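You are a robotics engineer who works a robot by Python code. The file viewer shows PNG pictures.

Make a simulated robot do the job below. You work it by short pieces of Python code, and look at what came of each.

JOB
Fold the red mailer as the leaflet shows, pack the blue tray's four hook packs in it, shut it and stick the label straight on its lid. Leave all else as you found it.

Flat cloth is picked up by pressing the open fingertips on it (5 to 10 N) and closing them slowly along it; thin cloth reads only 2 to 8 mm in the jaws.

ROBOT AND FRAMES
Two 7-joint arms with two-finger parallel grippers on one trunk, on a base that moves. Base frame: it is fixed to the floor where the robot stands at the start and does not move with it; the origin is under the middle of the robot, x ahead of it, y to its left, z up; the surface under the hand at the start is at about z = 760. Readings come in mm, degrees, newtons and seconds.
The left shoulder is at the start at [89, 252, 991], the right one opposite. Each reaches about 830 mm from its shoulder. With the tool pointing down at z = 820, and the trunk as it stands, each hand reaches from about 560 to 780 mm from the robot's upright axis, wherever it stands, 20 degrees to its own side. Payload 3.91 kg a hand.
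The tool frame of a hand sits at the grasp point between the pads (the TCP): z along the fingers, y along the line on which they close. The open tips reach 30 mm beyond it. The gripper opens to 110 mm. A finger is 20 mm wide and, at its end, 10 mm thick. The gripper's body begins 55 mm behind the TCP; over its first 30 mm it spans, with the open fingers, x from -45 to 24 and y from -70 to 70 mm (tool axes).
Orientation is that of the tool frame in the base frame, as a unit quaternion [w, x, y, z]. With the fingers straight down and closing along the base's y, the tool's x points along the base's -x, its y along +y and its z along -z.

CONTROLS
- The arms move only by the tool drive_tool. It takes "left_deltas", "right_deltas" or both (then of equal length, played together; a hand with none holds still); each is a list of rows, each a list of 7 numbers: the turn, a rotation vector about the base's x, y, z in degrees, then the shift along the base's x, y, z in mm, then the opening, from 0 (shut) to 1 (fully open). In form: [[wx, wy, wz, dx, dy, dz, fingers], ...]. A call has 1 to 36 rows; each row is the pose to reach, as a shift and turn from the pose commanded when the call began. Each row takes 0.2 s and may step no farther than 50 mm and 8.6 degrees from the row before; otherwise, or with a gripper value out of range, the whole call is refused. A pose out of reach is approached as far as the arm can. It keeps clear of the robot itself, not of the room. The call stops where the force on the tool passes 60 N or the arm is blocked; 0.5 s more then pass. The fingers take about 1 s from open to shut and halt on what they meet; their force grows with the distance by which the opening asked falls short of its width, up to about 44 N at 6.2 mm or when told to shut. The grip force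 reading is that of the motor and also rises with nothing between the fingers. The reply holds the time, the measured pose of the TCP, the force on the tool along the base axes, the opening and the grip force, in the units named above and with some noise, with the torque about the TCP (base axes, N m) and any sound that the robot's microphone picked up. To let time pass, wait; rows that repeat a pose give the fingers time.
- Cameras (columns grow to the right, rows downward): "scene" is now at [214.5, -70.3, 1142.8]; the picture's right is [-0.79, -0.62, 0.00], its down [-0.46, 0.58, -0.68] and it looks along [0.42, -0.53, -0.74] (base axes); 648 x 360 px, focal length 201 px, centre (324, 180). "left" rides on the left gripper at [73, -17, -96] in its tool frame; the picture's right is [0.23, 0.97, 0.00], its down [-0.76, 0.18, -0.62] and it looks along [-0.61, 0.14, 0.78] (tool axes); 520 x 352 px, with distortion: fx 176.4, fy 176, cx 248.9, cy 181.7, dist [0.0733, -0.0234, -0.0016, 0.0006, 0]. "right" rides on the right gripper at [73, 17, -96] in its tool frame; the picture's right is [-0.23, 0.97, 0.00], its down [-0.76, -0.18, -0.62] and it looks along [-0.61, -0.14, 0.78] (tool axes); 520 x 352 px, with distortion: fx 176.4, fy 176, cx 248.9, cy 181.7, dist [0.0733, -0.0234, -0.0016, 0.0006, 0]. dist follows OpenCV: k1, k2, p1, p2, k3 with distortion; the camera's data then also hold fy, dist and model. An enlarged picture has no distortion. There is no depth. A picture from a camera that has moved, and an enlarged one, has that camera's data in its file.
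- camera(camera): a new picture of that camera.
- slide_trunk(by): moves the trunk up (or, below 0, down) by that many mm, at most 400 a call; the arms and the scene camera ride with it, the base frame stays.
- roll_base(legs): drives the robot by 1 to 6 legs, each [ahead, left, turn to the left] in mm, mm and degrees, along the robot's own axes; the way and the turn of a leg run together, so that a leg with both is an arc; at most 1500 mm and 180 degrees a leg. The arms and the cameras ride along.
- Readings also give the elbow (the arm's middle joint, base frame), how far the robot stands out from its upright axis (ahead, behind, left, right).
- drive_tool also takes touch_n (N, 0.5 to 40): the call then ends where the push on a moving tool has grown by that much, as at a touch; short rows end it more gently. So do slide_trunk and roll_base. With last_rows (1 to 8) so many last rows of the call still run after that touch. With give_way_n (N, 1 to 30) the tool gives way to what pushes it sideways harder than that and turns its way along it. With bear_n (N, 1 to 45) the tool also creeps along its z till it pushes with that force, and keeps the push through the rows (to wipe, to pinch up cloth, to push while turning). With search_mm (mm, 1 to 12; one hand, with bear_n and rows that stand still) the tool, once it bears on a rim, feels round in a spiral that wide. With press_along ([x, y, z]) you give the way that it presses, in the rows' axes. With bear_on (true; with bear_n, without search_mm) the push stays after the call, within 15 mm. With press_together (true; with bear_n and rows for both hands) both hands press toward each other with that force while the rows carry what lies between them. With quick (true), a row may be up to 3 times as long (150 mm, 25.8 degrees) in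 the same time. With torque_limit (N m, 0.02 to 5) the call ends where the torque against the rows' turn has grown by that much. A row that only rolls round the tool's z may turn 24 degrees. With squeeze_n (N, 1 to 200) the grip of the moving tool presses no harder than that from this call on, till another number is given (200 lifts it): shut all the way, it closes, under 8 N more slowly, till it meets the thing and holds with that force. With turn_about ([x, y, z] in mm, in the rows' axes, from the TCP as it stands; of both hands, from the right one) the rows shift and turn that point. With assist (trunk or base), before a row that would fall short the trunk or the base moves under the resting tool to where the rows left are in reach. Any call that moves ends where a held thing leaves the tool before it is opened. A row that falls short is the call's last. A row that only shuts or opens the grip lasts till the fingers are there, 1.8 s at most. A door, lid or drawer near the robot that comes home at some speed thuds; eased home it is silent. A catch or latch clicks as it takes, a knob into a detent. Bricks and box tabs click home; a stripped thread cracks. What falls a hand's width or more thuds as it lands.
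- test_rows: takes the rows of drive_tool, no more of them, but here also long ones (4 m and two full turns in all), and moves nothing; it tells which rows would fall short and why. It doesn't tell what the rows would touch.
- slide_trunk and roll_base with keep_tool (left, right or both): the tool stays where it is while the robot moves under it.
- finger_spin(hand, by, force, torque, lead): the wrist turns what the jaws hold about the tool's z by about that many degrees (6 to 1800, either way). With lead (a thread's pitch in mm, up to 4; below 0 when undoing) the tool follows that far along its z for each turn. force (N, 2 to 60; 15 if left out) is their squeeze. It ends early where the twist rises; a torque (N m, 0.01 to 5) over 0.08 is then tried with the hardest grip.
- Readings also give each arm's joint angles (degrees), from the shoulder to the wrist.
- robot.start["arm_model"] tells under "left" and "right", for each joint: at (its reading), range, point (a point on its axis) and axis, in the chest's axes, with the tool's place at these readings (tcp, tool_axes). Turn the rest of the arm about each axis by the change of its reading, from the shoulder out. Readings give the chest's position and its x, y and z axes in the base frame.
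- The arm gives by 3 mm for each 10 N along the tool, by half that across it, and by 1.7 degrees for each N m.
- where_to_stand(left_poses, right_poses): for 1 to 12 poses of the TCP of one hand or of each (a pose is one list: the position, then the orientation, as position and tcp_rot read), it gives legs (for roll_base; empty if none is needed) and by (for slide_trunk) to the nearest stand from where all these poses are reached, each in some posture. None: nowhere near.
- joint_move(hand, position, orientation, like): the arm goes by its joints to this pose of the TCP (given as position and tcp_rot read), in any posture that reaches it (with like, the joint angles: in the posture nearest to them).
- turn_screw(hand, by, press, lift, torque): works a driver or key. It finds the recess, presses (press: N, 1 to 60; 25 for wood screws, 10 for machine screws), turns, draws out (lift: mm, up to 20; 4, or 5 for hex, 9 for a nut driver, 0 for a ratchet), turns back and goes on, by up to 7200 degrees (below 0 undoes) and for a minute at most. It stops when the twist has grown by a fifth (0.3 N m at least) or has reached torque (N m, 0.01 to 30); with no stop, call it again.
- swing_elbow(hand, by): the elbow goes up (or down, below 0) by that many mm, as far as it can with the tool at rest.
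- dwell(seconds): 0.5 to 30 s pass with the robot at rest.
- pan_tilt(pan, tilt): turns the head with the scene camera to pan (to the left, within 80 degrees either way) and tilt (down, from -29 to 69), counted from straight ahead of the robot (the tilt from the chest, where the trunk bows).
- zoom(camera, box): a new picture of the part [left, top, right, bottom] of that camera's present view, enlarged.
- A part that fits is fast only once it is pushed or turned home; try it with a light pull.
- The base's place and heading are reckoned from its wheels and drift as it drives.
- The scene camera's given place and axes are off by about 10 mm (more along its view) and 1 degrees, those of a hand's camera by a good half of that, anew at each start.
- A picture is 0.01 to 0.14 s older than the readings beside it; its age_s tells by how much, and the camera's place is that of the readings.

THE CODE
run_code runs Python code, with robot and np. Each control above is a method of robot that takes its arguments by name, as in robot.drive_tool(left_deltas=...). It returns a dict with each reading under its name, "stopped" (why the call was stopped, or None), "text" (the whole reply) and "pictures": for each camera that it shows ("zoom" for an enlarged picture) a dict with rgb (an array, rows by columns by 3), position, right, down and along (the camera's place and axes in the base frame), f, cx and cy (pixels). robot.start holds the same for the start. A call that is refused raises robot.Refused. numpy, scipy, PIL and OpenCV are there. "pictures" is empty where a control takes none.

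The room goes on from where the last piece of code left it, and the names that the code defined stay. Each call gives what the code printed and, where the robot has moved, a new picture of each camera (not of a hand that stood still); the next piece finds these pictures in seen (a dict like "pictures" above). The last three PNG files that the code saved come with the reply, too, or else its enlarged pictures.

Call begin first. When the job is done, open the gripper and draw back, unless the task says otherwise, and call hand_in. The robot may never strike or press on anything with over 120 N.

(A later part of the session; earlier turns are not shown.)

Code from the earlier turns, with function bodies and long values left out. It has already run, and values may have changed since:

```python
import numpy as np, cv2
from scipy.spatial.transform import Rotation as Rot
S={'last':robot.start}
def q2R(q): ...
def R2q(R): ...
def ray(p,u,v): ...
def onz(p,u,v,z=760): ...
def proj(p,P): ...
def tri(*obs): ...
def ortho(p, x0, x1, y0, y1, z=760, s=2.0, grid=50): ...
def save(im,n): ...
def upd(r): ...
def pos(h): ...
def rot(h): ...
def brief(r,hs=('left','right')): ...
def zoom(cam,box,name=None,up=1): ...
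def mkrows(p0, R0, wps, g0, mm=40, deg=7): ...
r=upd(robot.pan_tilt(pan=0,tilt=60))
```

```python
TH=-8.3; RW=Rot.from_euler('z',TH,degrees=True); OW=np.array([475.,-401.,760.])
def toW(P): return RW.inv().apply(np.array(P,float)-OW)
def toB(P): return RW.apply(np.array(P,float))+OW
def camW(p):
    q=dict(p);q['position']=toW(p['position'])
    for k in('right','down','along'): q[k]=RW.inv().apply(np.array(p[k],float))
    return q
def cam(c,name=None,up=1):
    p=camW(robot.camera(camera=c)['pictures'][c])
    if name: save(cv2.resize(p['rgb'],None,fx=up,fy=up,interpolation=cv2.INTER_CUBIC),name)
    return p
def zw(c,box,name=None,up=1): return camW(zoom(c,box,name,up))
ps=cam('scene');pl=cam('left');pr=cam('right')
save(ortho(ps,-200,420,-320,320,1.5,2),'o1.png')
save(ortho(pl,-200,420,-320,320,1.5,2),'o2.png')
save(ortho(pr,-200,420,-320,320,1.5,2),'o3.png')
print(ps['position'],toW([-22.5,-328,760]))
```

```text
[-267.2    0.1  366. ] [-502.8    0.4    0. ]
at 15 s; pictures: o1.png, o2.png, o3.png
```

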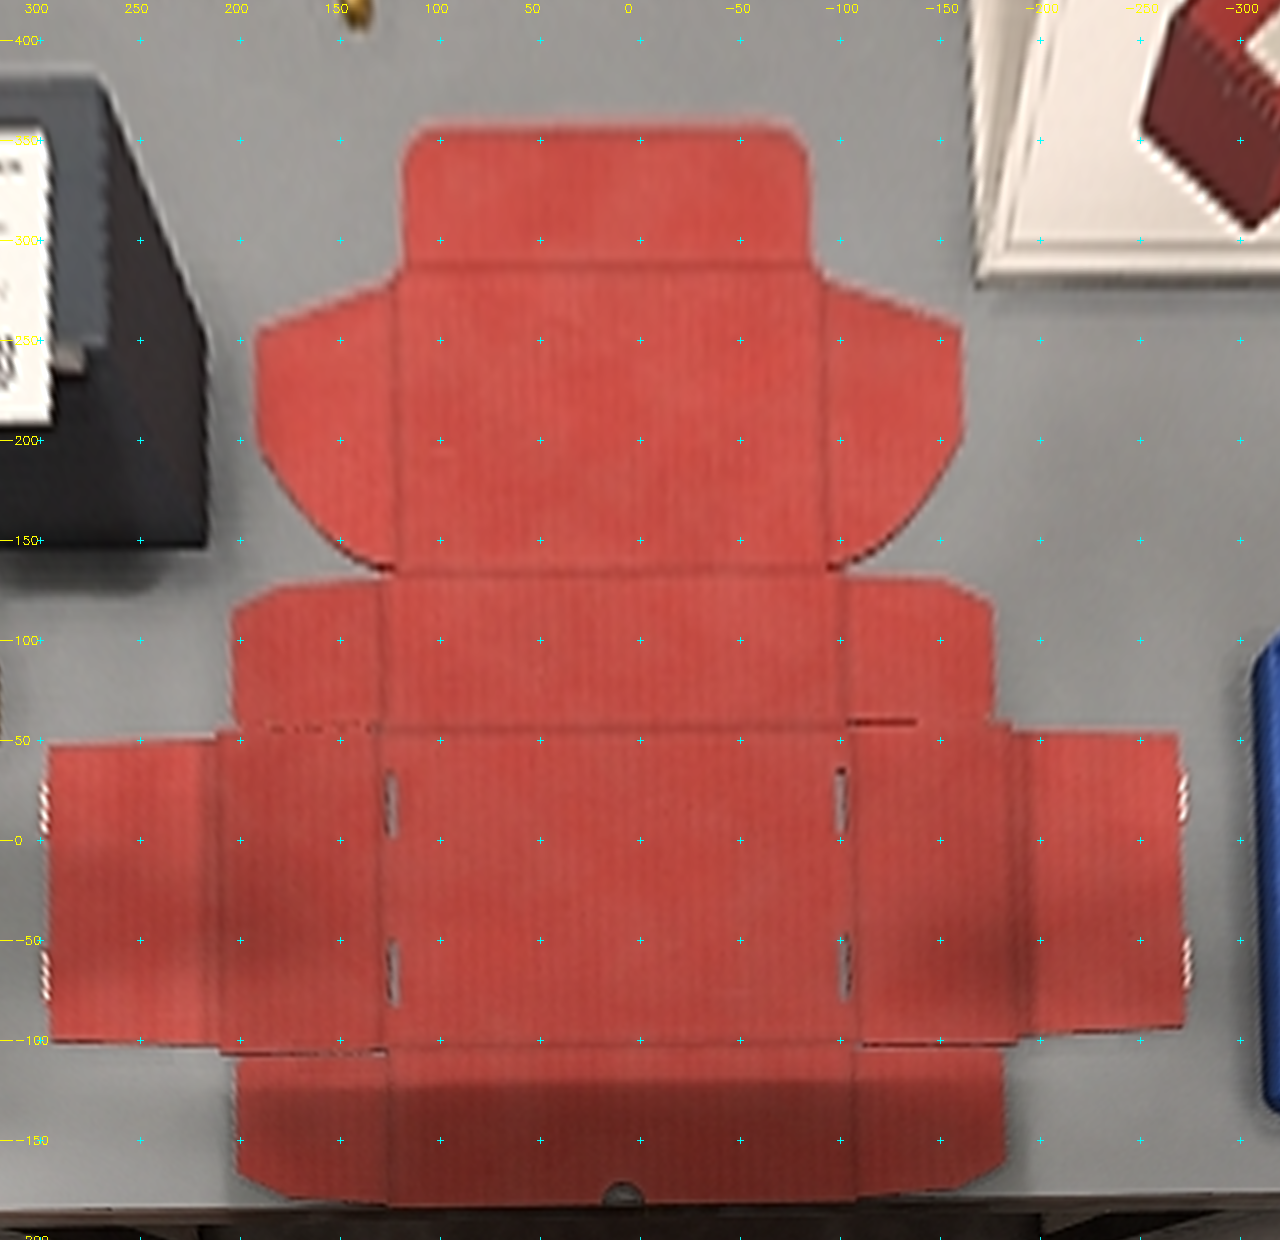

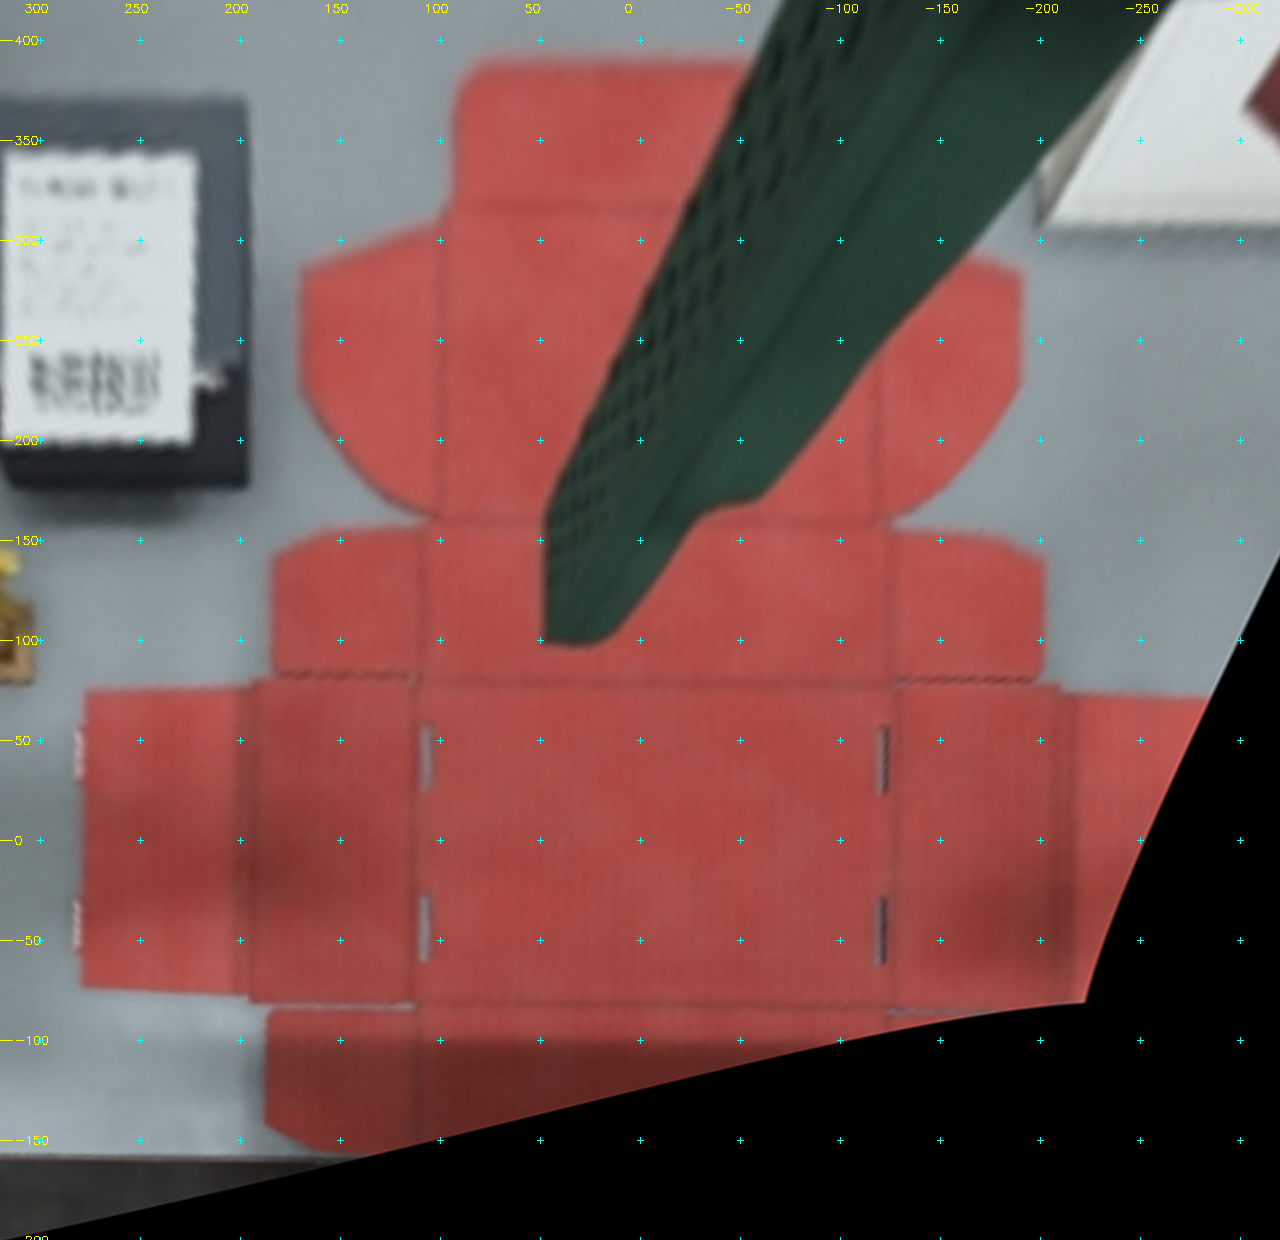

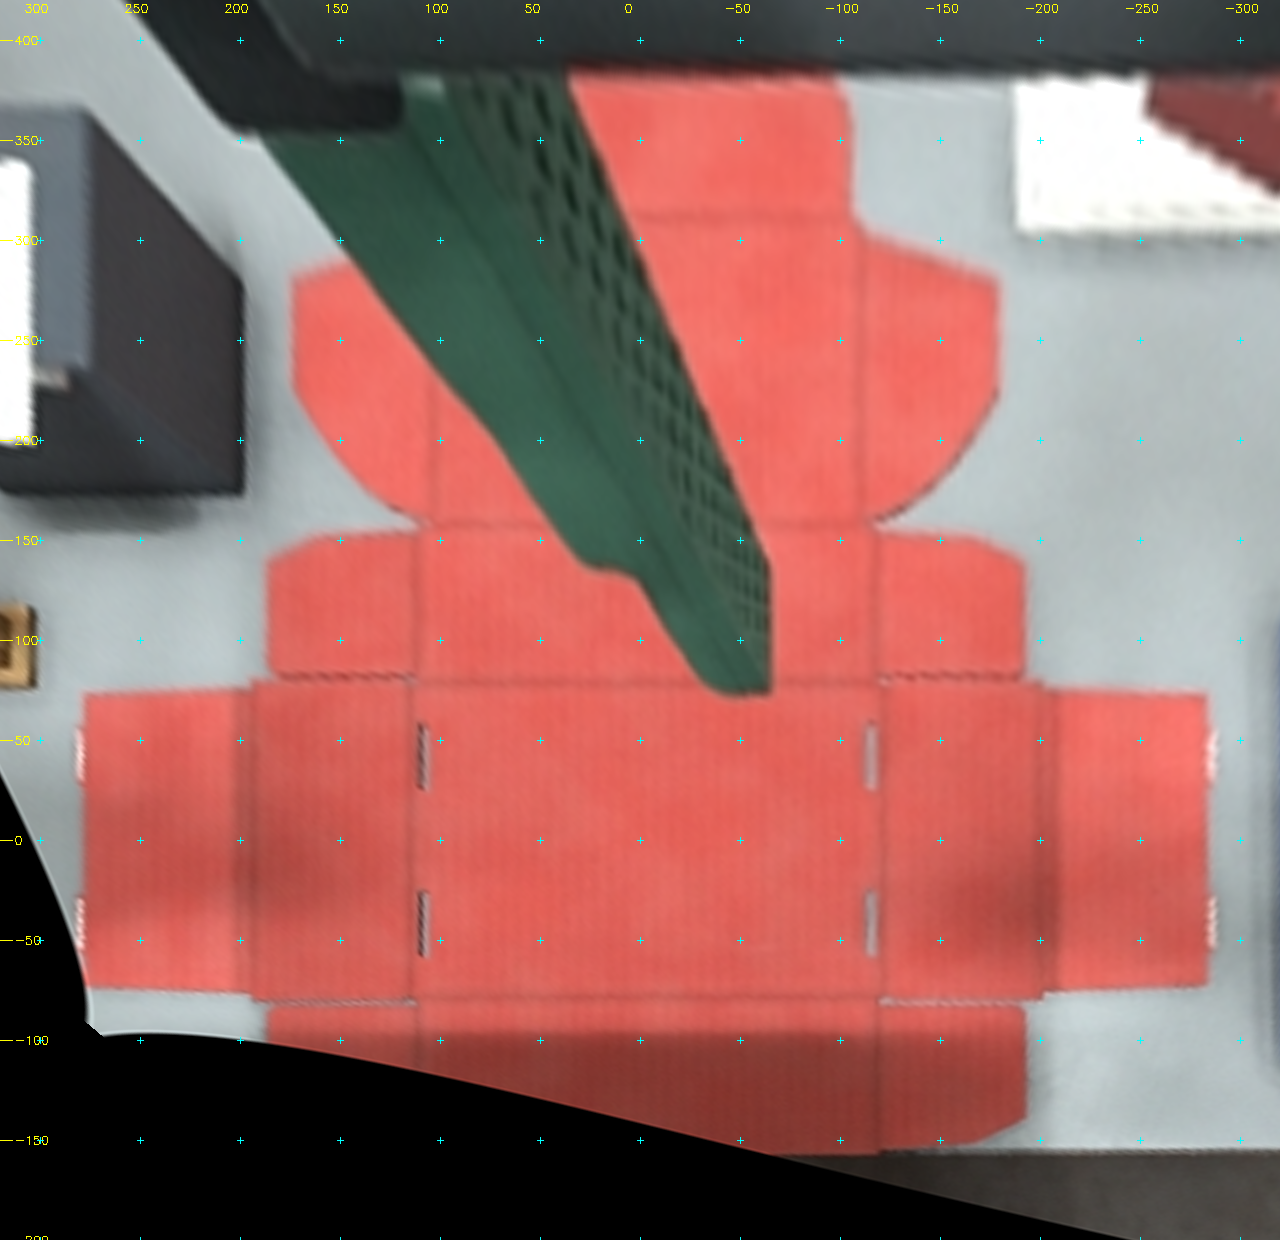

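```python
G={'left':1.0,'right':1.0}
def P(h): return toW(pos(h))
def O(h): return RW.inv()*rot(h)
def F(h): return RW.inv().apply(np.array(S['last'][h+'_force'],float))
def TIP(h): return P(h)+O(h).apply([0,0,30])
def ori(z,x=None,y=None):
    z=np.array(z,float);z/=np.linalg.norm(z)
    if x is not None:
        x=np.array(x,float);x=x-z*(x@z);x/=np.linalg.norm(x);y=np.cross(z,x)
    else:
        y=np.array(y,float);y=y-z*(y@z);y/=np.linalg.norm(y);x=np.cross(y,z)
    return Rot.from_matrix(np.stack([x,y,z],1))
def Rx(a): return Rot.from_euler('x',a,degrees=True)
def Ry(a): return Rot.from_euler('y',a,degrees=True)
def Rz(a): return Rot.from_euler('z',a,degrees=True)
D0=ori([0,0,-1],x=[-1,0,0])
def st(hs=('left','right')):
    r=S['last'];s='t=%.1f stopped=%s'%(r['time'],r['stopped'])
    for k in r:
        if any(w in k for w in('sound','heard','click','microphone')): s+=' [%s: %s]'%(k,r[k])
    for h in hs:
        M=O(h).as_matrix()
        s+='\n %s tcp=%s tip=%s z=%s x=%s F=%s w=%.1f gf=%.1f elb=%s'%(h[0].upper(),P(h),TIP(h),np.array2string(M[:,2],precision=2),np.array2string(M[:,0],precision=2),F(h),r[h+'_width'],r[h+'_finger_force'],np.round(toW(r[h+'_elbow'])))
    s+=' out=%s'%(r['stands out'],)
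    print(s)
KNOWN=set(S['last'].keys())|set(robot.start.keys())
def extra(r):
    for l in r['text'].split('\n'):
        k=l.split(':')[0]
        if k not in KNOWN and 'joints allow' not in k: print('  >>',l)
def segs(h,wps,mm,deg,p0=None,R0=None):
    # wps: (p,R,g) in W, TCP; None keeps. returns absolute W poses
    pp=P(h) if p0 is None else p0;RR=O(h) if R0 is None else R0;gg=G[h];out=[]
    for w in wps:
        w=list(w)+[None]*(3-len(w))
        p=pp if w[0] is None else np.array(w[0],float);R=RR if w[1] is None else w[1];g=gg if w[2] is None else w[2]
        dv=(R*RR.inv()).as_rotvec()
        n=max(1,int(np.ceil(max(np.linalg.norm(p-pp)/mm,np.degrees(np.linalg.norm(dv))/deg)-1e-6)))
        for i in range(1,n+1):
            t=i/n;out.append((pp+(p-pp)*t,Rot.from_rotvec(dv*t)*RR,gg+(g-gg)*t))
        pp,RR,gg=p,R,g
    return out
def torows(poses,p0,R0):
    return [list(RW.apply(np.degrees((R*R0.inv()).as_rotvec())))+list(RW.apply(p-p0))+[float(np.clip(g,0,1))] for p,R,g in poses]
class Stop(Exception): pass
def go(L=None,R=None,mm=35,deg=7,quiet=False,ok=False,**kw):
    pl={}
    if L is not None: pl['left']=segs('left',L,mm,deg)
    if R is not None: pl['right']=segs('right',R,mm,deg)
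    n=max(len(v) for v in pl.values())
    for h in pl: pl[h]+= [pl[h][-1]]*(n-len(pl[h]))
    base={h:(P(h),O(h)) for h in pl}
    for i in range(0,n,36):
        a={h+'_deltas':torows(pl[h][i:i+36],*base[h]) for h in pl}
        r=upd(robot.drive_tool(**a,**kw));extra(r)
        for h in pl: base[h]=pl[h][min(i+35,n-1)][:2];G[h]=pl[h][min(i+35,n-1)][2]
        if r['stopped']: break
    if not quiet or r['stopped']: st(tuple(pl))
    if r['stopped'] and not ok and 'touch_n' not in kw: raise Stop(r['stopped'])
    return r
def tst(h,wps,mm=35,deg=7):
    ps=segs(h,wps,mm,deg)
    if len(ps)>36: ps=[ps[int(i)] for i in np.linspace(0,len(ps)-1,36)]
    t=robot.test_rows(**{h+'_deltas':torows(ps,P(h),O(h))})['text'];print(h,t);return t.startswith('every row')
def T(tip,R,g=None): return (np.array(tip,float)-R.apply([0,0,30]),R,g)
def rel(h,d,g=None,**kw):
    w=[(P(h)+np.array(d,float),None,g)]
    return go(**{h[0].upper():w},**kw)
st()
w=[([0,-60,250],D0,1),([0,-20,90],D0,0)]
if tst('right',w): go(R=w)
```

```text
t=14.9 stopped=None
 L tcp=[-51.9 205.2 321.1] tip=[-51.9 205.2 291.1] z=[ 0.  0. -1.] x=[-1. -0. -0.] F=[-1.1  0.   0.4] w=110.2 gf=0.1 elb=[-179.  447.  365.]
 R tcp=[ -69.4 -198.   319. ] tip=[ -69.4 -198.   289. ] z=[ 0.  0. -1.] x=[-1.  0.  0.] F=[-1.1 -0.5  0.4] w=109.9 gf=0.0 elb=[-265. -434.  476.] out=[495.0, 321.0, 521.0, 511.0]
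right right hand would fall short: row 3, 4, 5, 6, 7, 8, 9, 10 (row 3: joint 2 at its end (1 is at the shoulder); short by 32.0 mm and 0.0 degrees; another posture of the arm reaches the last pose; with assist the robot looks for a place from which the rows are in reach)
at 15 s; pictures: scene
```

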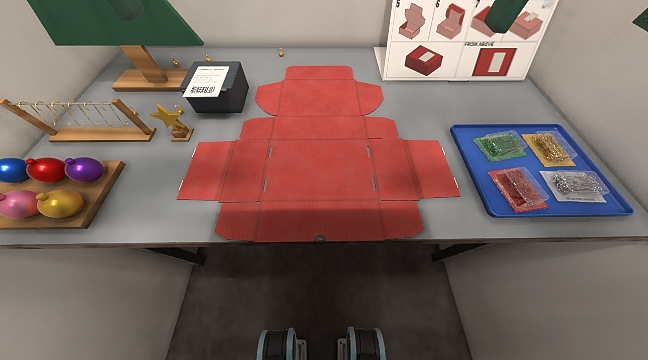

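```python
AM=robot.start['arm_model']
def chest():
    r=S['last'];A=np.array(r['chest axes'],float).T
    return toW(r['chest position']),RW.inv().as_matrix()@A
def rodr(a,t):
    K=np.array([[0,-a[2],a[1]],[a[2],0,-a[0]],[-a[1],a[0],0]]);return np.eye(3)+np.sin(t)*K+(1-np.cos(t))*K@K
def fk(h,q,ch=None):
    m=AM[h];c,A=chest() if ch is None else ch
    Rm=A.copy();t=c.copy();pts=[];axs=[]
    for i in range(7):
        a=np.array(m['axis'][i]);a=a/np.linalg.norm(a);p=np.array(m['point'][i])
        pts.append(Rm@p+t);axs.append(Rm@a)
        Ri=rodr(a,np.radians(q[i]-m['at'][i]))
        t=t+Rm@(p-Ri@p);Rm=Rm@Ri
    return Rm@np.array(m['tcp'])+t,Rm@np.array(m['tool_axes']).T,np.array(pts),np.array(axs)
def Q(h): return np.array(S['last'][h+'_joint angles'],float)
for h in('left','right'):
    p,Rm,pts,_=fk(h,Q(h));print(p,P(h),pts[3],toW(S['last'][h+'_elbow']));print(np.round(Rm,2))
print(chest())
r=upd(robot.slide_trunk(by=150));extra(r);st();print(chest(),Q('left'),Q('right'))
```

```text
[-52.5 204.9 320. ] [-51.9 205.2 321.1] [-174.9  448.2  365.1] [-178.6  446.8  364.9]
[[-1. -0. -0.]
 [-0.  1. -0.]
 [ 0. -0. -1.]]
[ -69.  -198.3  319.5] [ -69.4 -198.   319. ] [-266.3 -433.   473.4] [-264.6 -434.2  475.9]
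[[-1. -0.  0.]
 [-0.  1. -0.]
 [-0. -0. -1.]]
(array([-426.4,    0.1,  243.9]), array([[ 0.8, -0. ,  0.6],
       [ 0. ,  1. ,  0. ],
       [-0.6,  0. ,  0.8]]))
t=17.3 stopped=None
 L tcp=[-54.3 205.1 468. ] tip=[-54.4 205.1 438. ] z=[-0. -0. -1.] x=[-1. -0.  0.] F=[0.1 0.3 0.7] w=110.2 gf=0.0 elb=[-197.  437.  514.]
 R tcp=[ -69.1 -198.4  468.2] tip=[ -69.2 -198.3  438.2] z=[-0.  0. -1.] x=[-1. -0.  0.] F=[1.  0.1 0.8] w=109.9 gf=0.0 elb=[-289. -416.  628.] out=[496.0, 291.0, 511.0, 493.0]
(array([-453.7,   -0.2,  384.4]), array([[ 0.9, -0. ,  0.5],
       [ 0. ,  1. ,  0. ],
       [-0.5,  0. ,  0.9]])) [ 146.1   39.   -79.6   94.8  -62.4  115.3 -115.6] [   0.   146.8   53.9   97.8  -40.6   91.5 -131.9]
at 17 s; pictures: scene, right, left
```

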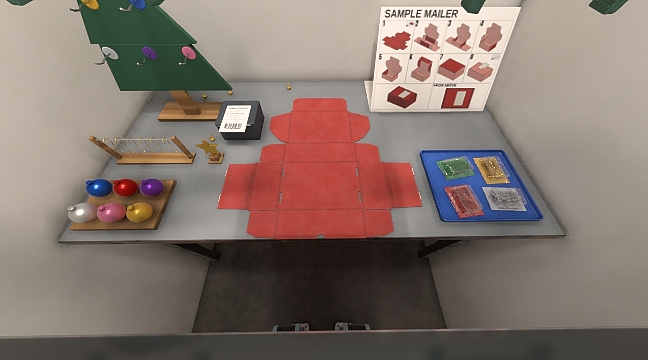

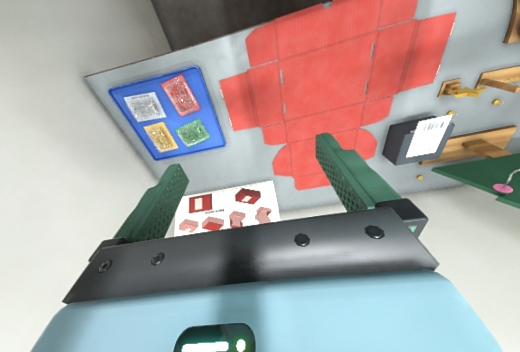

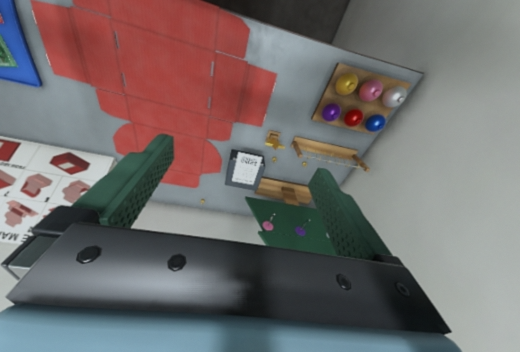

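```python
zoom('scene',[365,2,530,115],'z1.png',2)
def ik(h,p,R,q0,ch=None,it=80,center=0.0):
    rg=np.array(AM[h]['range']);q=np.clip(np.array(q0,float),rg[:,0]+1,rg[:,1]-1);Rt=R.as_matrix();ch=chest() if ch is None else ch
    mid=rg.mean(1);half=(rg[:,1]-rg[:,0])/2
    for k in range(it):
        t,Rm,pts,ax=fk(h,q,ch)
        e=np.r_[(p-t)/300,Rot.from_matrix(Rt@Rm.T).as_rotvec()]
        J=np.vstack([np.cross(ax,t-pts).T/300,ax.T])
        Ji=J.T@np.linalg.inv(J@J.T+1e-3*np.eye(6))
        dq=Ji@e
        if center and k<it-10:
            u=(q-mid)/half;dq+=(np.eye(7)-np.linalg.pinv(J)@J)@(-center*u**5)
        m=np.abs(dq).max()
        if m>0.3:dq*=0.3/m
        q=np.clip(q+np.degrees(dq),rg[:,0]+.5,rg[:,1]-.5)
        if not center and np.linalg.norm(e)<1e-3:break
    t,Rm,pts,ax=fk(h,q,ch)
    err=np.linalg.norm(p-t)+np.degrees(np.linalg.norm(Rot.from_matrix(Rt@Rm.T).as_rotvec()))*3
    return q,err,min((q-rg[:,0]).min(),(rg[:,1]-q).min()),pts[3]
def sols(h,p,R,n=30,ch=None,show=True):
    rg=np.array(AM[h]['range']);rs=np.random.RandomState(0);out=[]
    for i in range(n):
        q,e,m,el=ik(h,np.array(p,float),R,rg[:,0]+rs.rand(7)*(rg[:,1]-rg[:,0]),ch,center=0.5)
        if e<3 and not any(np.abs(q-o[0]).max()<25 for o in out): out.append((q,m,el))
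    out.sort(key=lambda o:-o[1])
    if show:
        for o in out: print(h,np.round(o[0]),'margin %.0f'%o[1],'elb',np.round(o[2]))
    return out
sols('right',[0,-100,120],D0);sols('left',[0,100,120],D0);
```

```text
right [ 115.   27.  -98.   98.  -93.   81. -109.] margin 34 elb [-126. -377.  359.]
right [111.  27. -94.  98.  84. -84.  71.] margin 31 elb [-128. -379.  343.]
left [ 115.   27.  -98.   98.  -93.   81. -109.] margin 34 elb [-127.  377.  359.]
left [111.  27. -94.  98.  84. -84.  71.] margin 31 elb [-129.  379.  343.]
at 17 s; pictures: z1.png
```

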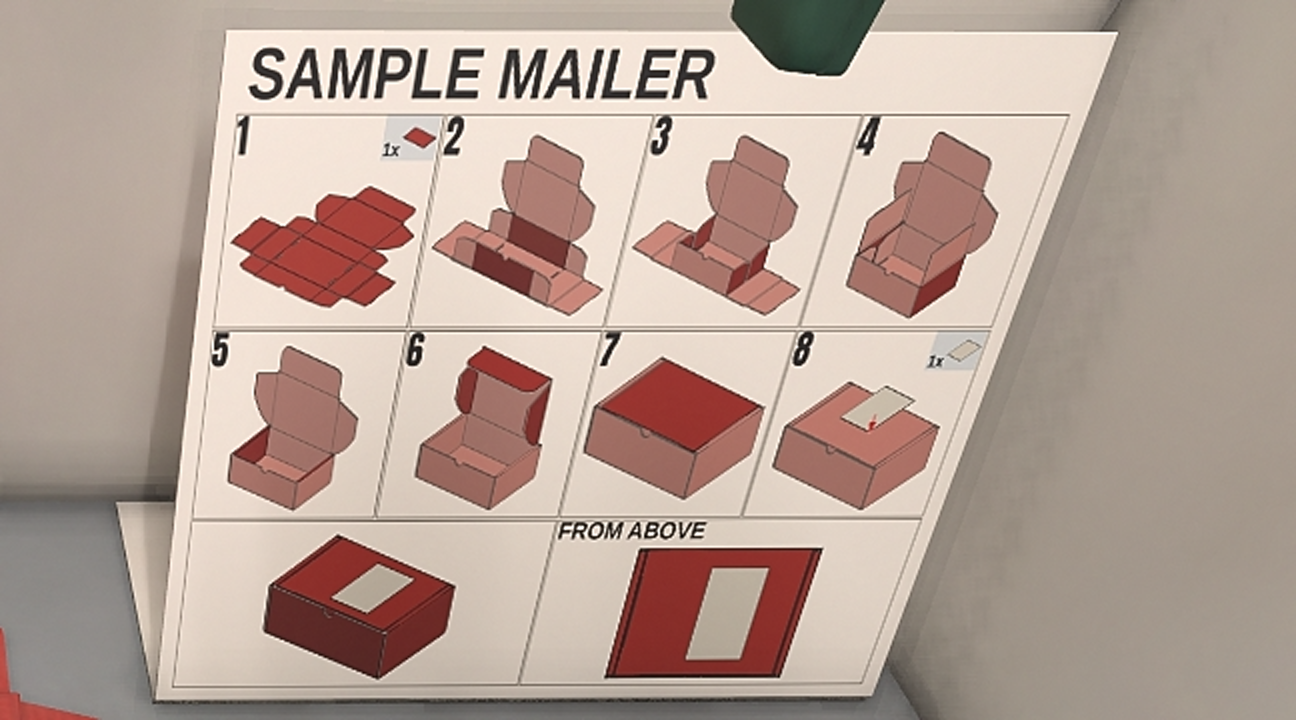

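```python
print(onz(camW(seen['right']),86,77,0) if 'right' in seen else None)
pl=cam('left');pr=cam('right');print(onz(pr,86,77,0),onz(pl,423,72,0))
w=[([-20,130,280],D0,1)]
if tst('left',w): go(L=w)
print(Q('left'))
```

```text
[-152.6 -626.9    0. ]
[-152.6 -626.9    0. ] [-156.8  653.7    0. ]
left every row is in reach
t=19.0 stopped=None
 L tcp=[-19.4 130.1 280.3] tip=[-19.3 130.1 250.3] z=[ 0.  0. -1.] x=[-1. -0. -0.] F=[-0.3  0.2  0.4] w=110.2 gf=0.2 elb=[-156.  407.  461.] out=[527.0, 291.0, 473.0, 493.0]
[ 134.8   32.8  -96.6  103.4  -74.9   89.8 -110.2]
at 19 s; pictures: scene, left
```

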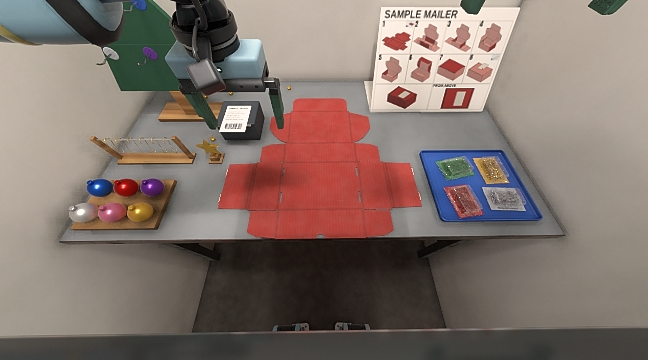

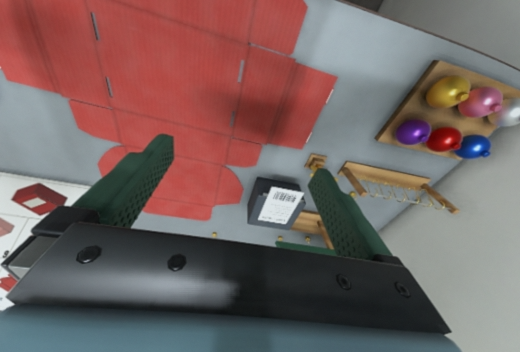

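```python
r=upd(robot.roll_base(legs=[[0,130,0]]));extra(r);st()
def jm(h,p,R,like=None):
    kw={} if like is None else {'like':[float(x) for x in like]}
    r=upd(robot.joint_move(hand=h,position=list(toB(p)),orientation=R2q(RW*R),**kw));extra(r);st((h,));print(Q(h));return r
if r['stopped'] is None:
    tp=np.array([-40,-90,340.])
    q,e,m,el=ik('right',tp,D0,[134.8,32.8,-96.6,103.4,-74.9,89.8,-110.2],center=0.5);print(q,e,m,el)
    for t in np.linspace(0,1,7):
        a=fk('right',Q('right')*(1-t)+q*t);print(a[0],a[2][3])
```

```text
t=21.0 stopped=None
 L tcp=[-18.7 263.3 280.9] tip=[-18.6 263.4 250.9] z=[ 0.  0. -1.] x=[-1. -0. -0.] F=[ 0.3 -1.1 -0.3] w=110.2 gf=0.1 elb=[-151.  540.  465.]
 R tcp=[-69.8 -65.9 468.3] tip=[-69.9 -65.8 438.3] z=[-0.  0. -1.] x=[-1. -0.  0.] F=[-0.3  0.2 -0.2] w=109.9 gf=0.2 elb=[-286. -281.  629.] out=[528.0, 291.0, 472.0, 495.0]
[ 138.1   47.3  -90.1  108.   -71.3  100.2 -117.7] 1.9939410726765947e-13 14.836605728647726 [-204.8 -343.1  466.3]
[-69.3 -65.8 470.2] [-288.4 -281.1  629. ]
[ -93.4 -236.2  499. ] [-394.9 -363.6  600.6]
[-130.  -337.8  451. ] [-452.4 -422.8  514.9]
[-120.9 -341.8  372.6] [-435.9 -450.4  419. ]
[ -79.  -266.2  326. ] [-358.3 -443.8  365.2]
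[ -48.4 -163.   322.8] [-264.3 -405.6  383.4]
[-40. -90. 340.] [-204.8 -343.1  466.3]
at 21 s; pictures: scene, right, left
```

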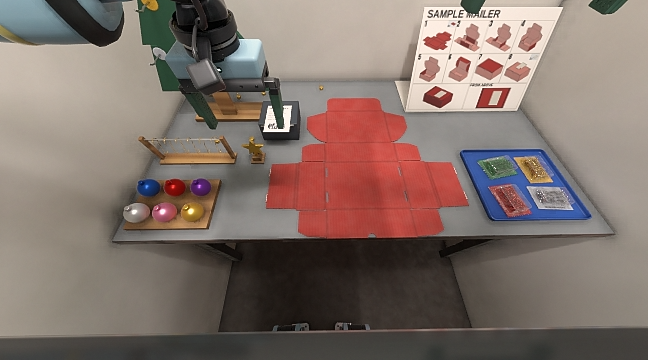

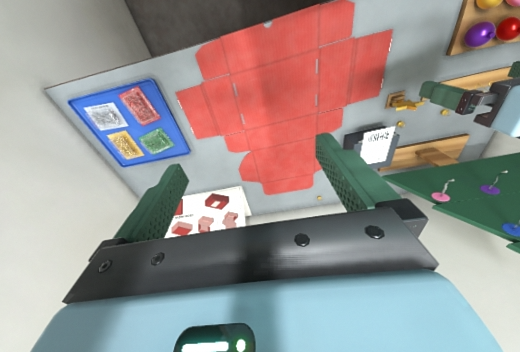

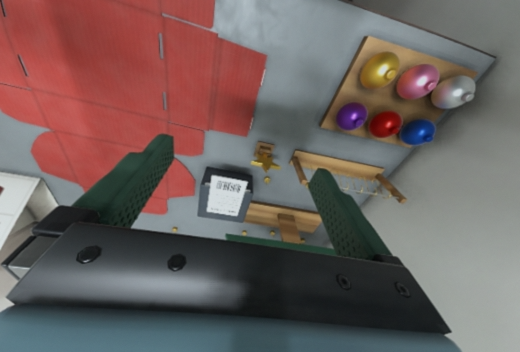

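```python
try:
    r=jm('right',tp,D0,q)
except robot.Refused as e:
    print('refused',e)
```

```text
t=26.8 stopped=None
 R tcp=[-39.  -91.  339.4] tip=[-39.  -91.1 309.4] z=[-0. -0. -1.] x=[-1.  0.  0.] F=[ 0.6 -0.1 -0.3] w=109.9 gf=0.1 elb=[-200. -343.  457.] out=[528.0, 290.0, 473.0, 544.0]
[ 133.7   47.3  -85.6  108.   -73.3  102.6 -117. ]
at 27 s; pictures: scene, right
```

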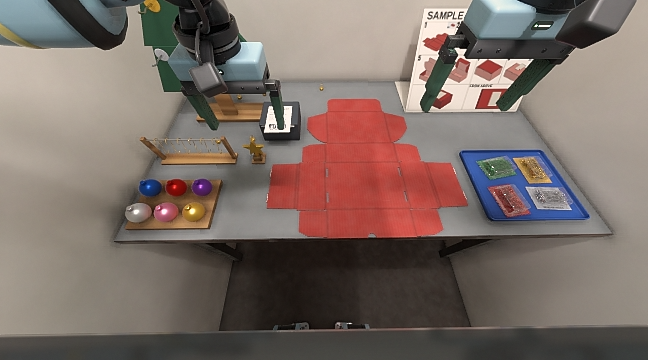

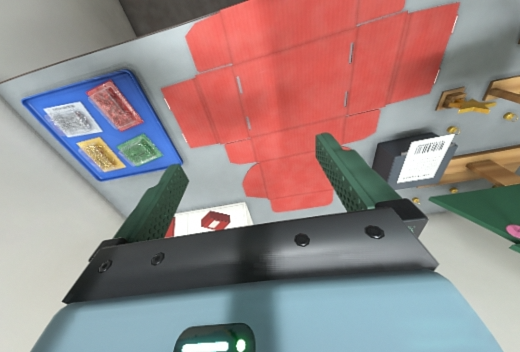

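```python
go(R=[([-20,0,280],D0,1)])
r=upd(robot.roll_base(legs=[[0,-125,0]]));extra(r);st();print(Q('left'),Q('right'))
pl=cam('left');pr=cam('right');ps=cam('scene')
save(ortho(pl,-200,420,-320,320,1.5,1.5),'o2.png')
save(ortho(pr,-200,420,-320,320,1.5,1.5),'o3.png')
```

```text
t=28.2 stopped=None
 R tcp=[-19.8   3.8 279.1] tip=[-19.6   3.8 249.1] z=[ 0.01  0.   -1.  ] x=[-1.    0.   -0.01] F=[-0.7  0.2  0.5] w=109.9 gf=0.1 elb=[-147. -279.  440.] out=[527.0, 290.0, 472.0, 473.0]
t=30.5 stopped=None
 L tcp=[-19.2 134.4 281.1] tip=[-19.2 134.5 251.1] z=[ 0.  0. -1.] x=[-1. -0. -0.] F=[-0.2  0.7  0.5] w=110.2 gf=0.2 elb=[-152.  411.  466.]
 R tcp=[ -20.5 -126.8  280.1] tip=[ -20.3 -126.7  250.1] z=[ 0.01  0.   -1.  ] x=[-1.    0.   -0.01] F=[-0.3 -0.1  0.4] w=109.9 gf=0.0 elb=[-149. -407.  440.] out=[528.0, 289.0, 473.0, 473.0]
[ 133.8   32.8  -96.6  103.5  -75.4   89.5 -110.2] [ 127.8   33.6  -89.   104.   -79.3   94.4 -109.1]
at 31 s; pictures: scene, right, left, o2.png, o3.png
```

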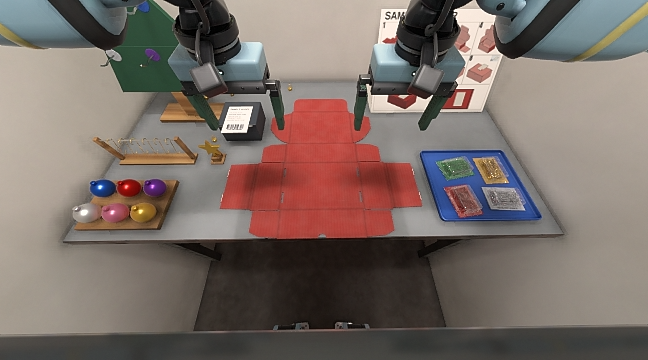

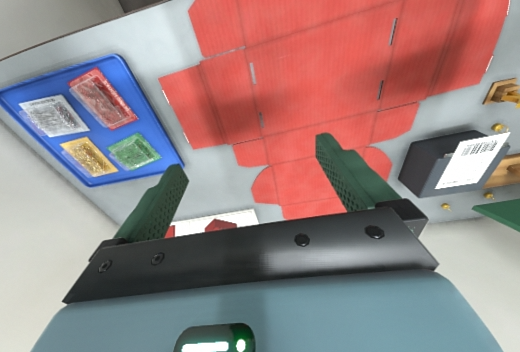

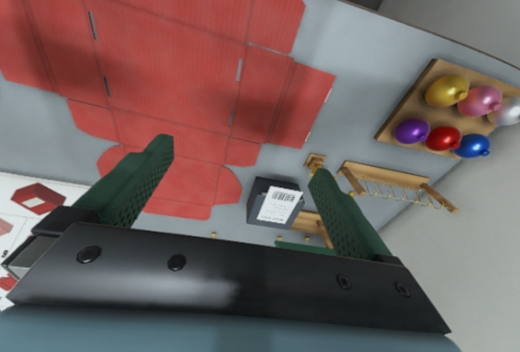

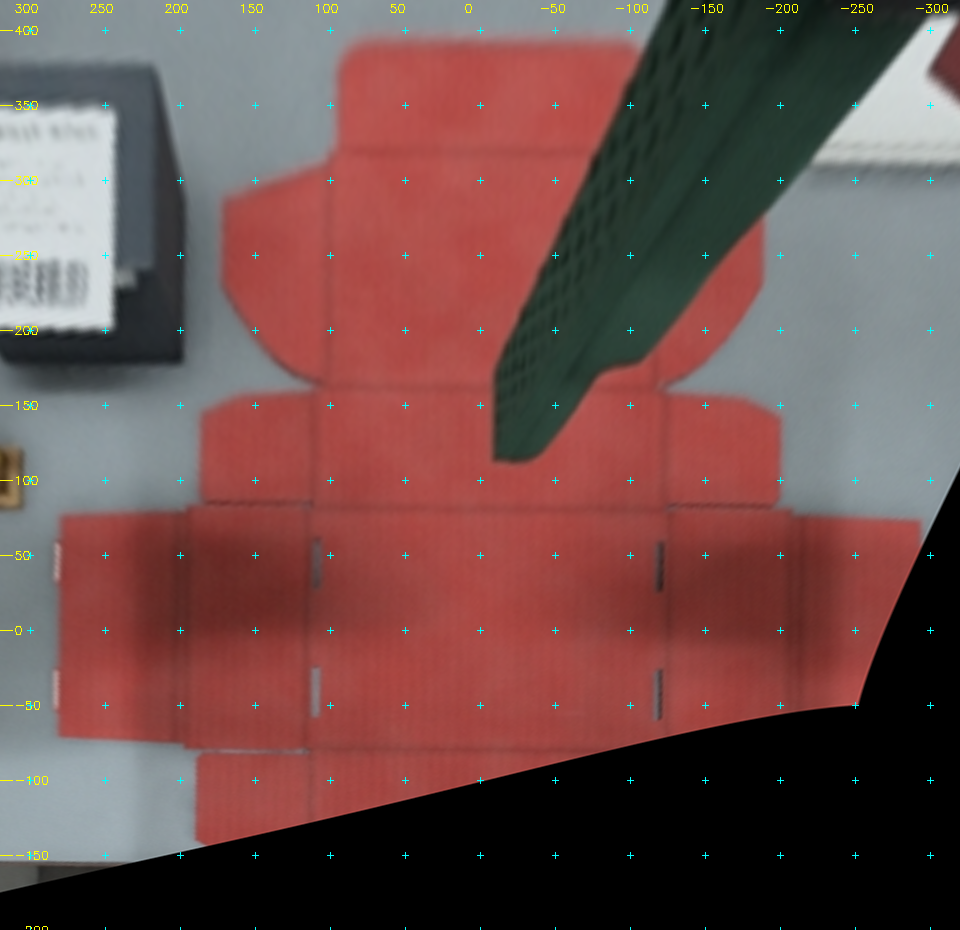

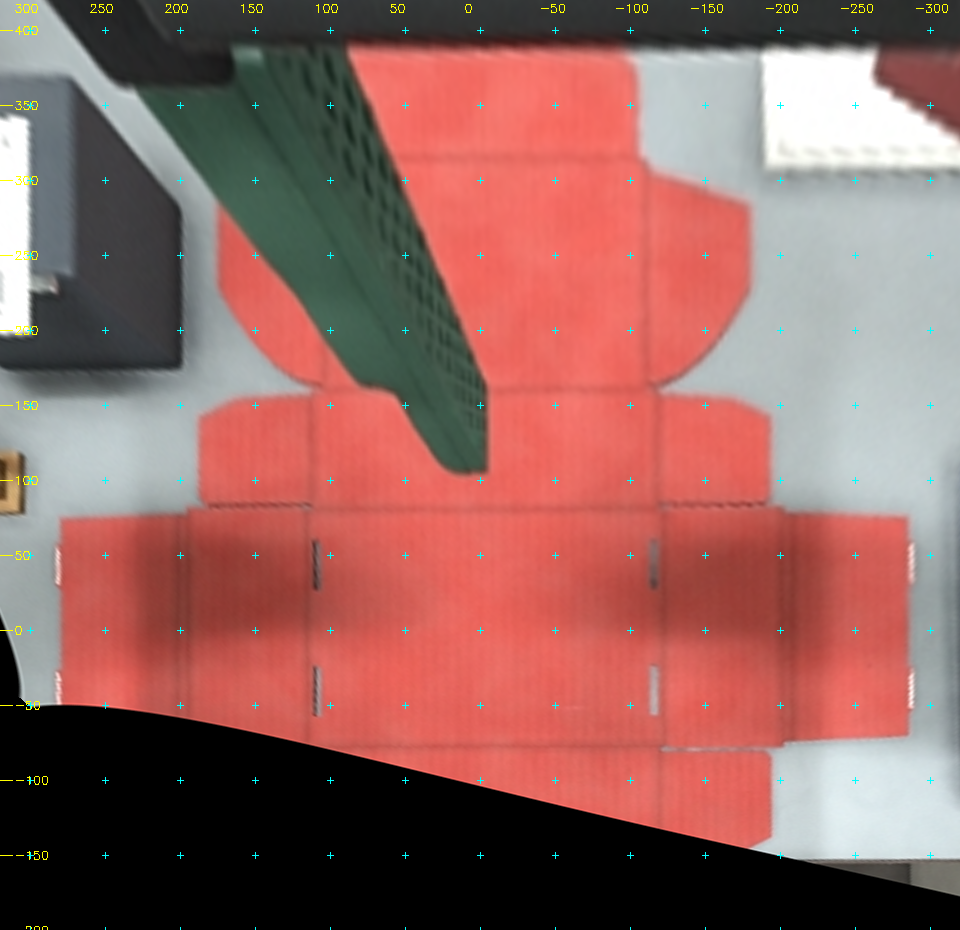

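```python
go(R=[T([-115,-240,60],D0,0),T([-115,-240,15],D0,0)])
def touch(h,d,n=2,step=2,**kw):
    w=[(P(h)+np.array(d,float),None,None)]
    return go(**{h[0].upper():w},mm=step,touch_n=n,**kw)
r=touch('right',[0,0,-25],2,1.5)
ps=cam('scene');u,v=proj(ps,TIP('right'))[0];print(u,v)
zoom('scene',[u-60,v-50,u+48,v+11],'z1.png',2)
zoom('right',[130,60,370,220],'z2.png',2)
```

```text
t=32.8 stopped=None
 R tcp=[-115.3 -240.6   42.1] tip=[-115.2 -240.4   12.1] z=[ 0.  0. -1.] x=[-1. -0. -0.] F=[ 0.5 -0.6  0.1] w=0.0 gf=31.5 elb=[-232. -510.  331.] out=[528.0, 290.0, 473.0, 582.0]
  >> stopped in row 12 (right hand): the force on the tool changed by as much as was asked; the commanded pose now lies on the row's line, as far along as the tool got
t=35.6 stopped=stopped in row 12 (right hand): the force on the tool changed by as much as was asked; the commanded pose now lies on the row's line, as far along as the tool got
 R tcp=[-114.6 -239.2   30.2] tip=[-114.5 -239.1    0.2] z=[ 0.  0. -1.] x=[-1. -0. -0.] F=[ 0.8  0.3 -0.7] w=0.0 gf=31.2 elb=[-230. -508.  327.] out=[528.0, 290.0, 473.0, 580.0]
412.3179267241578 212.68729643614142
at 36 s; pictures: scene, right, z1.png, z2.png
```

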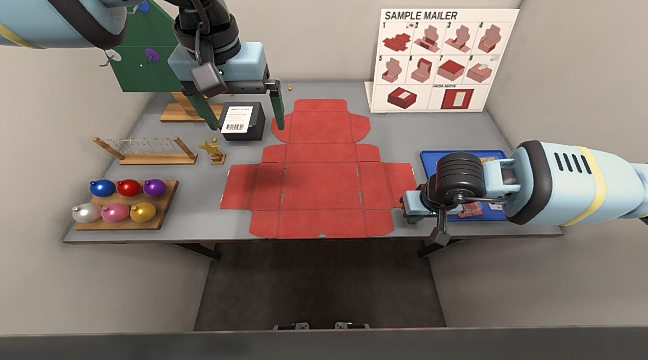

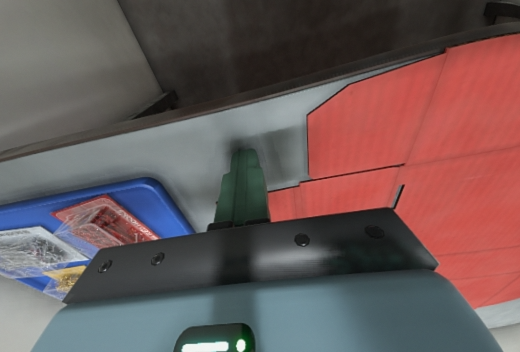

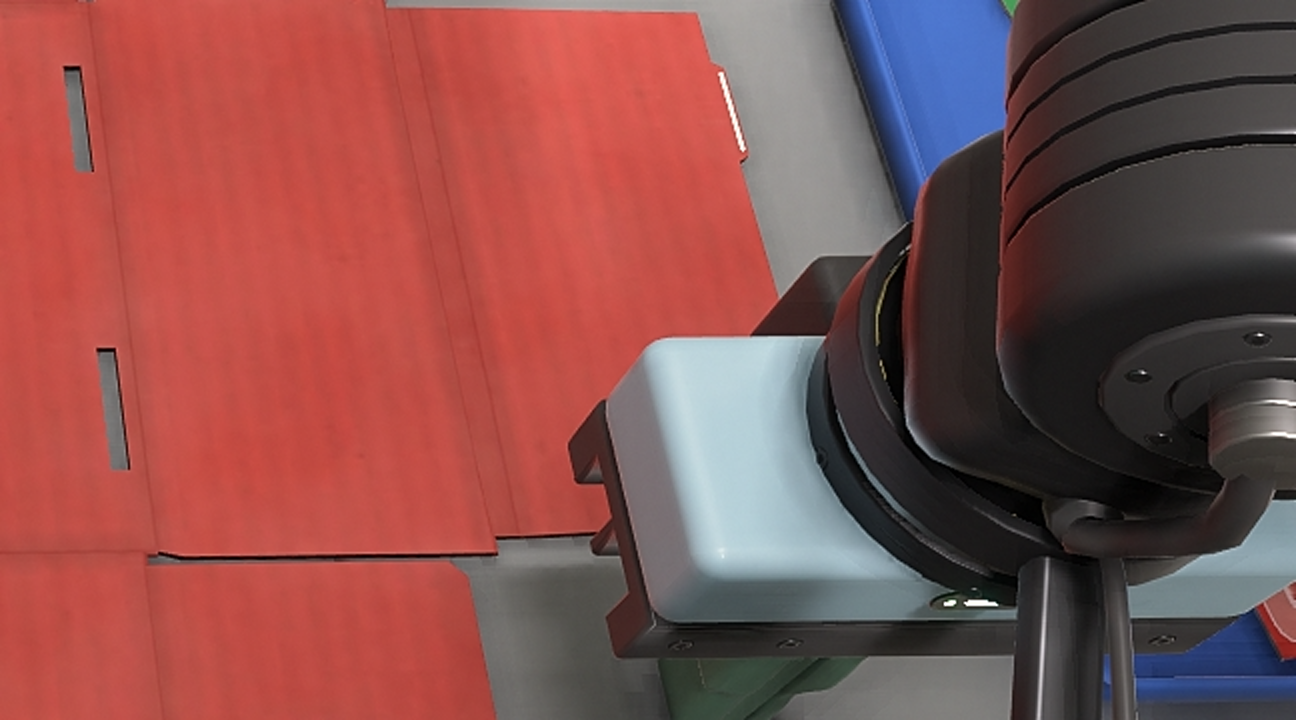

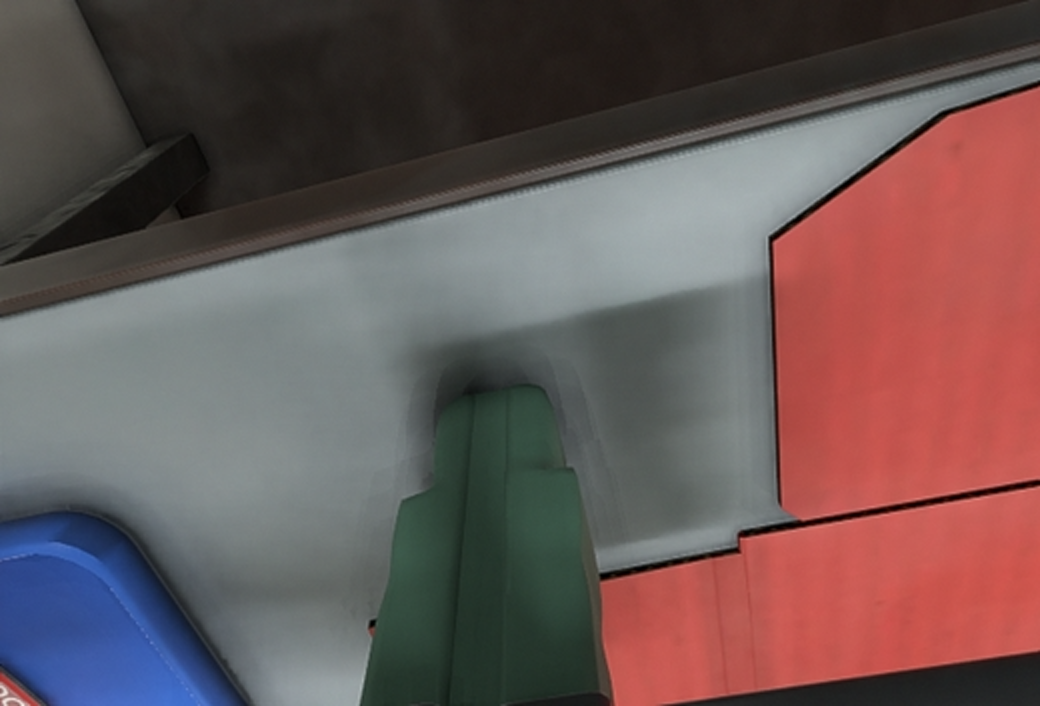

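```python
def simpath(h,poses):
    q=Q(h);ch=chest();mx=0;mm_=99;er=0
    for p,R,g in poses:
        q,e,m,el=ik(h,p,R,q,ch,it=15);mx=max(mx,abs(el[1])+72);mm_=min(mm_,m);er=max(er,e)
    return mx,mm_,er,q
_go=go
def go(L=None,R=None,guard=605,**kw):
    for h,w in(('left',L),('right',R)):
        if w is not None:
            mx,m,e,q=simpath(h,segs(h,w,35,7))
            if mx>guard: raise Stop('%s elbow would stand out %.0f'%(h,mx))
            if e>5: print('note: %s model err %.0f margin %.0f'%(h,e,m),q)
    return _go(L,R,**kw)
go(R=[T([-110,-235,60],D0,0),T([-20,-100,200],D0,0.5)])
ps=cam('scene');u,v=proj(ps,TIP('right'))[0];print(u,v)
zoom('scene',[u-50,v-55,u+58,v+6],'z1.png',2)
zoom('right',[190,110,340,210],'z2.png',2)
u,v=proj(ps,TIP('left')+[0,-55,0])[0];print(u,v)
```

```text
t=37.9 stopped=None
 R tcp=[ -21.1 -100.2  229.2] tip=[ -21.3 -100.4  199.2] z=[-0.01 -0.01 -1.  ] x=[-1.   -0.    0.01] F=[0.5 1.3 0.5] w=55.2 gf=0.2 elb=[-134. -385.  412.] out=[528.0, 289.0, 473.0, 449.0]
373.0181401260822 137.71440285924922
284.73123045121946 118.35654097780917
at 38 s; pictures: scene, right, z1.png, z2.png
```

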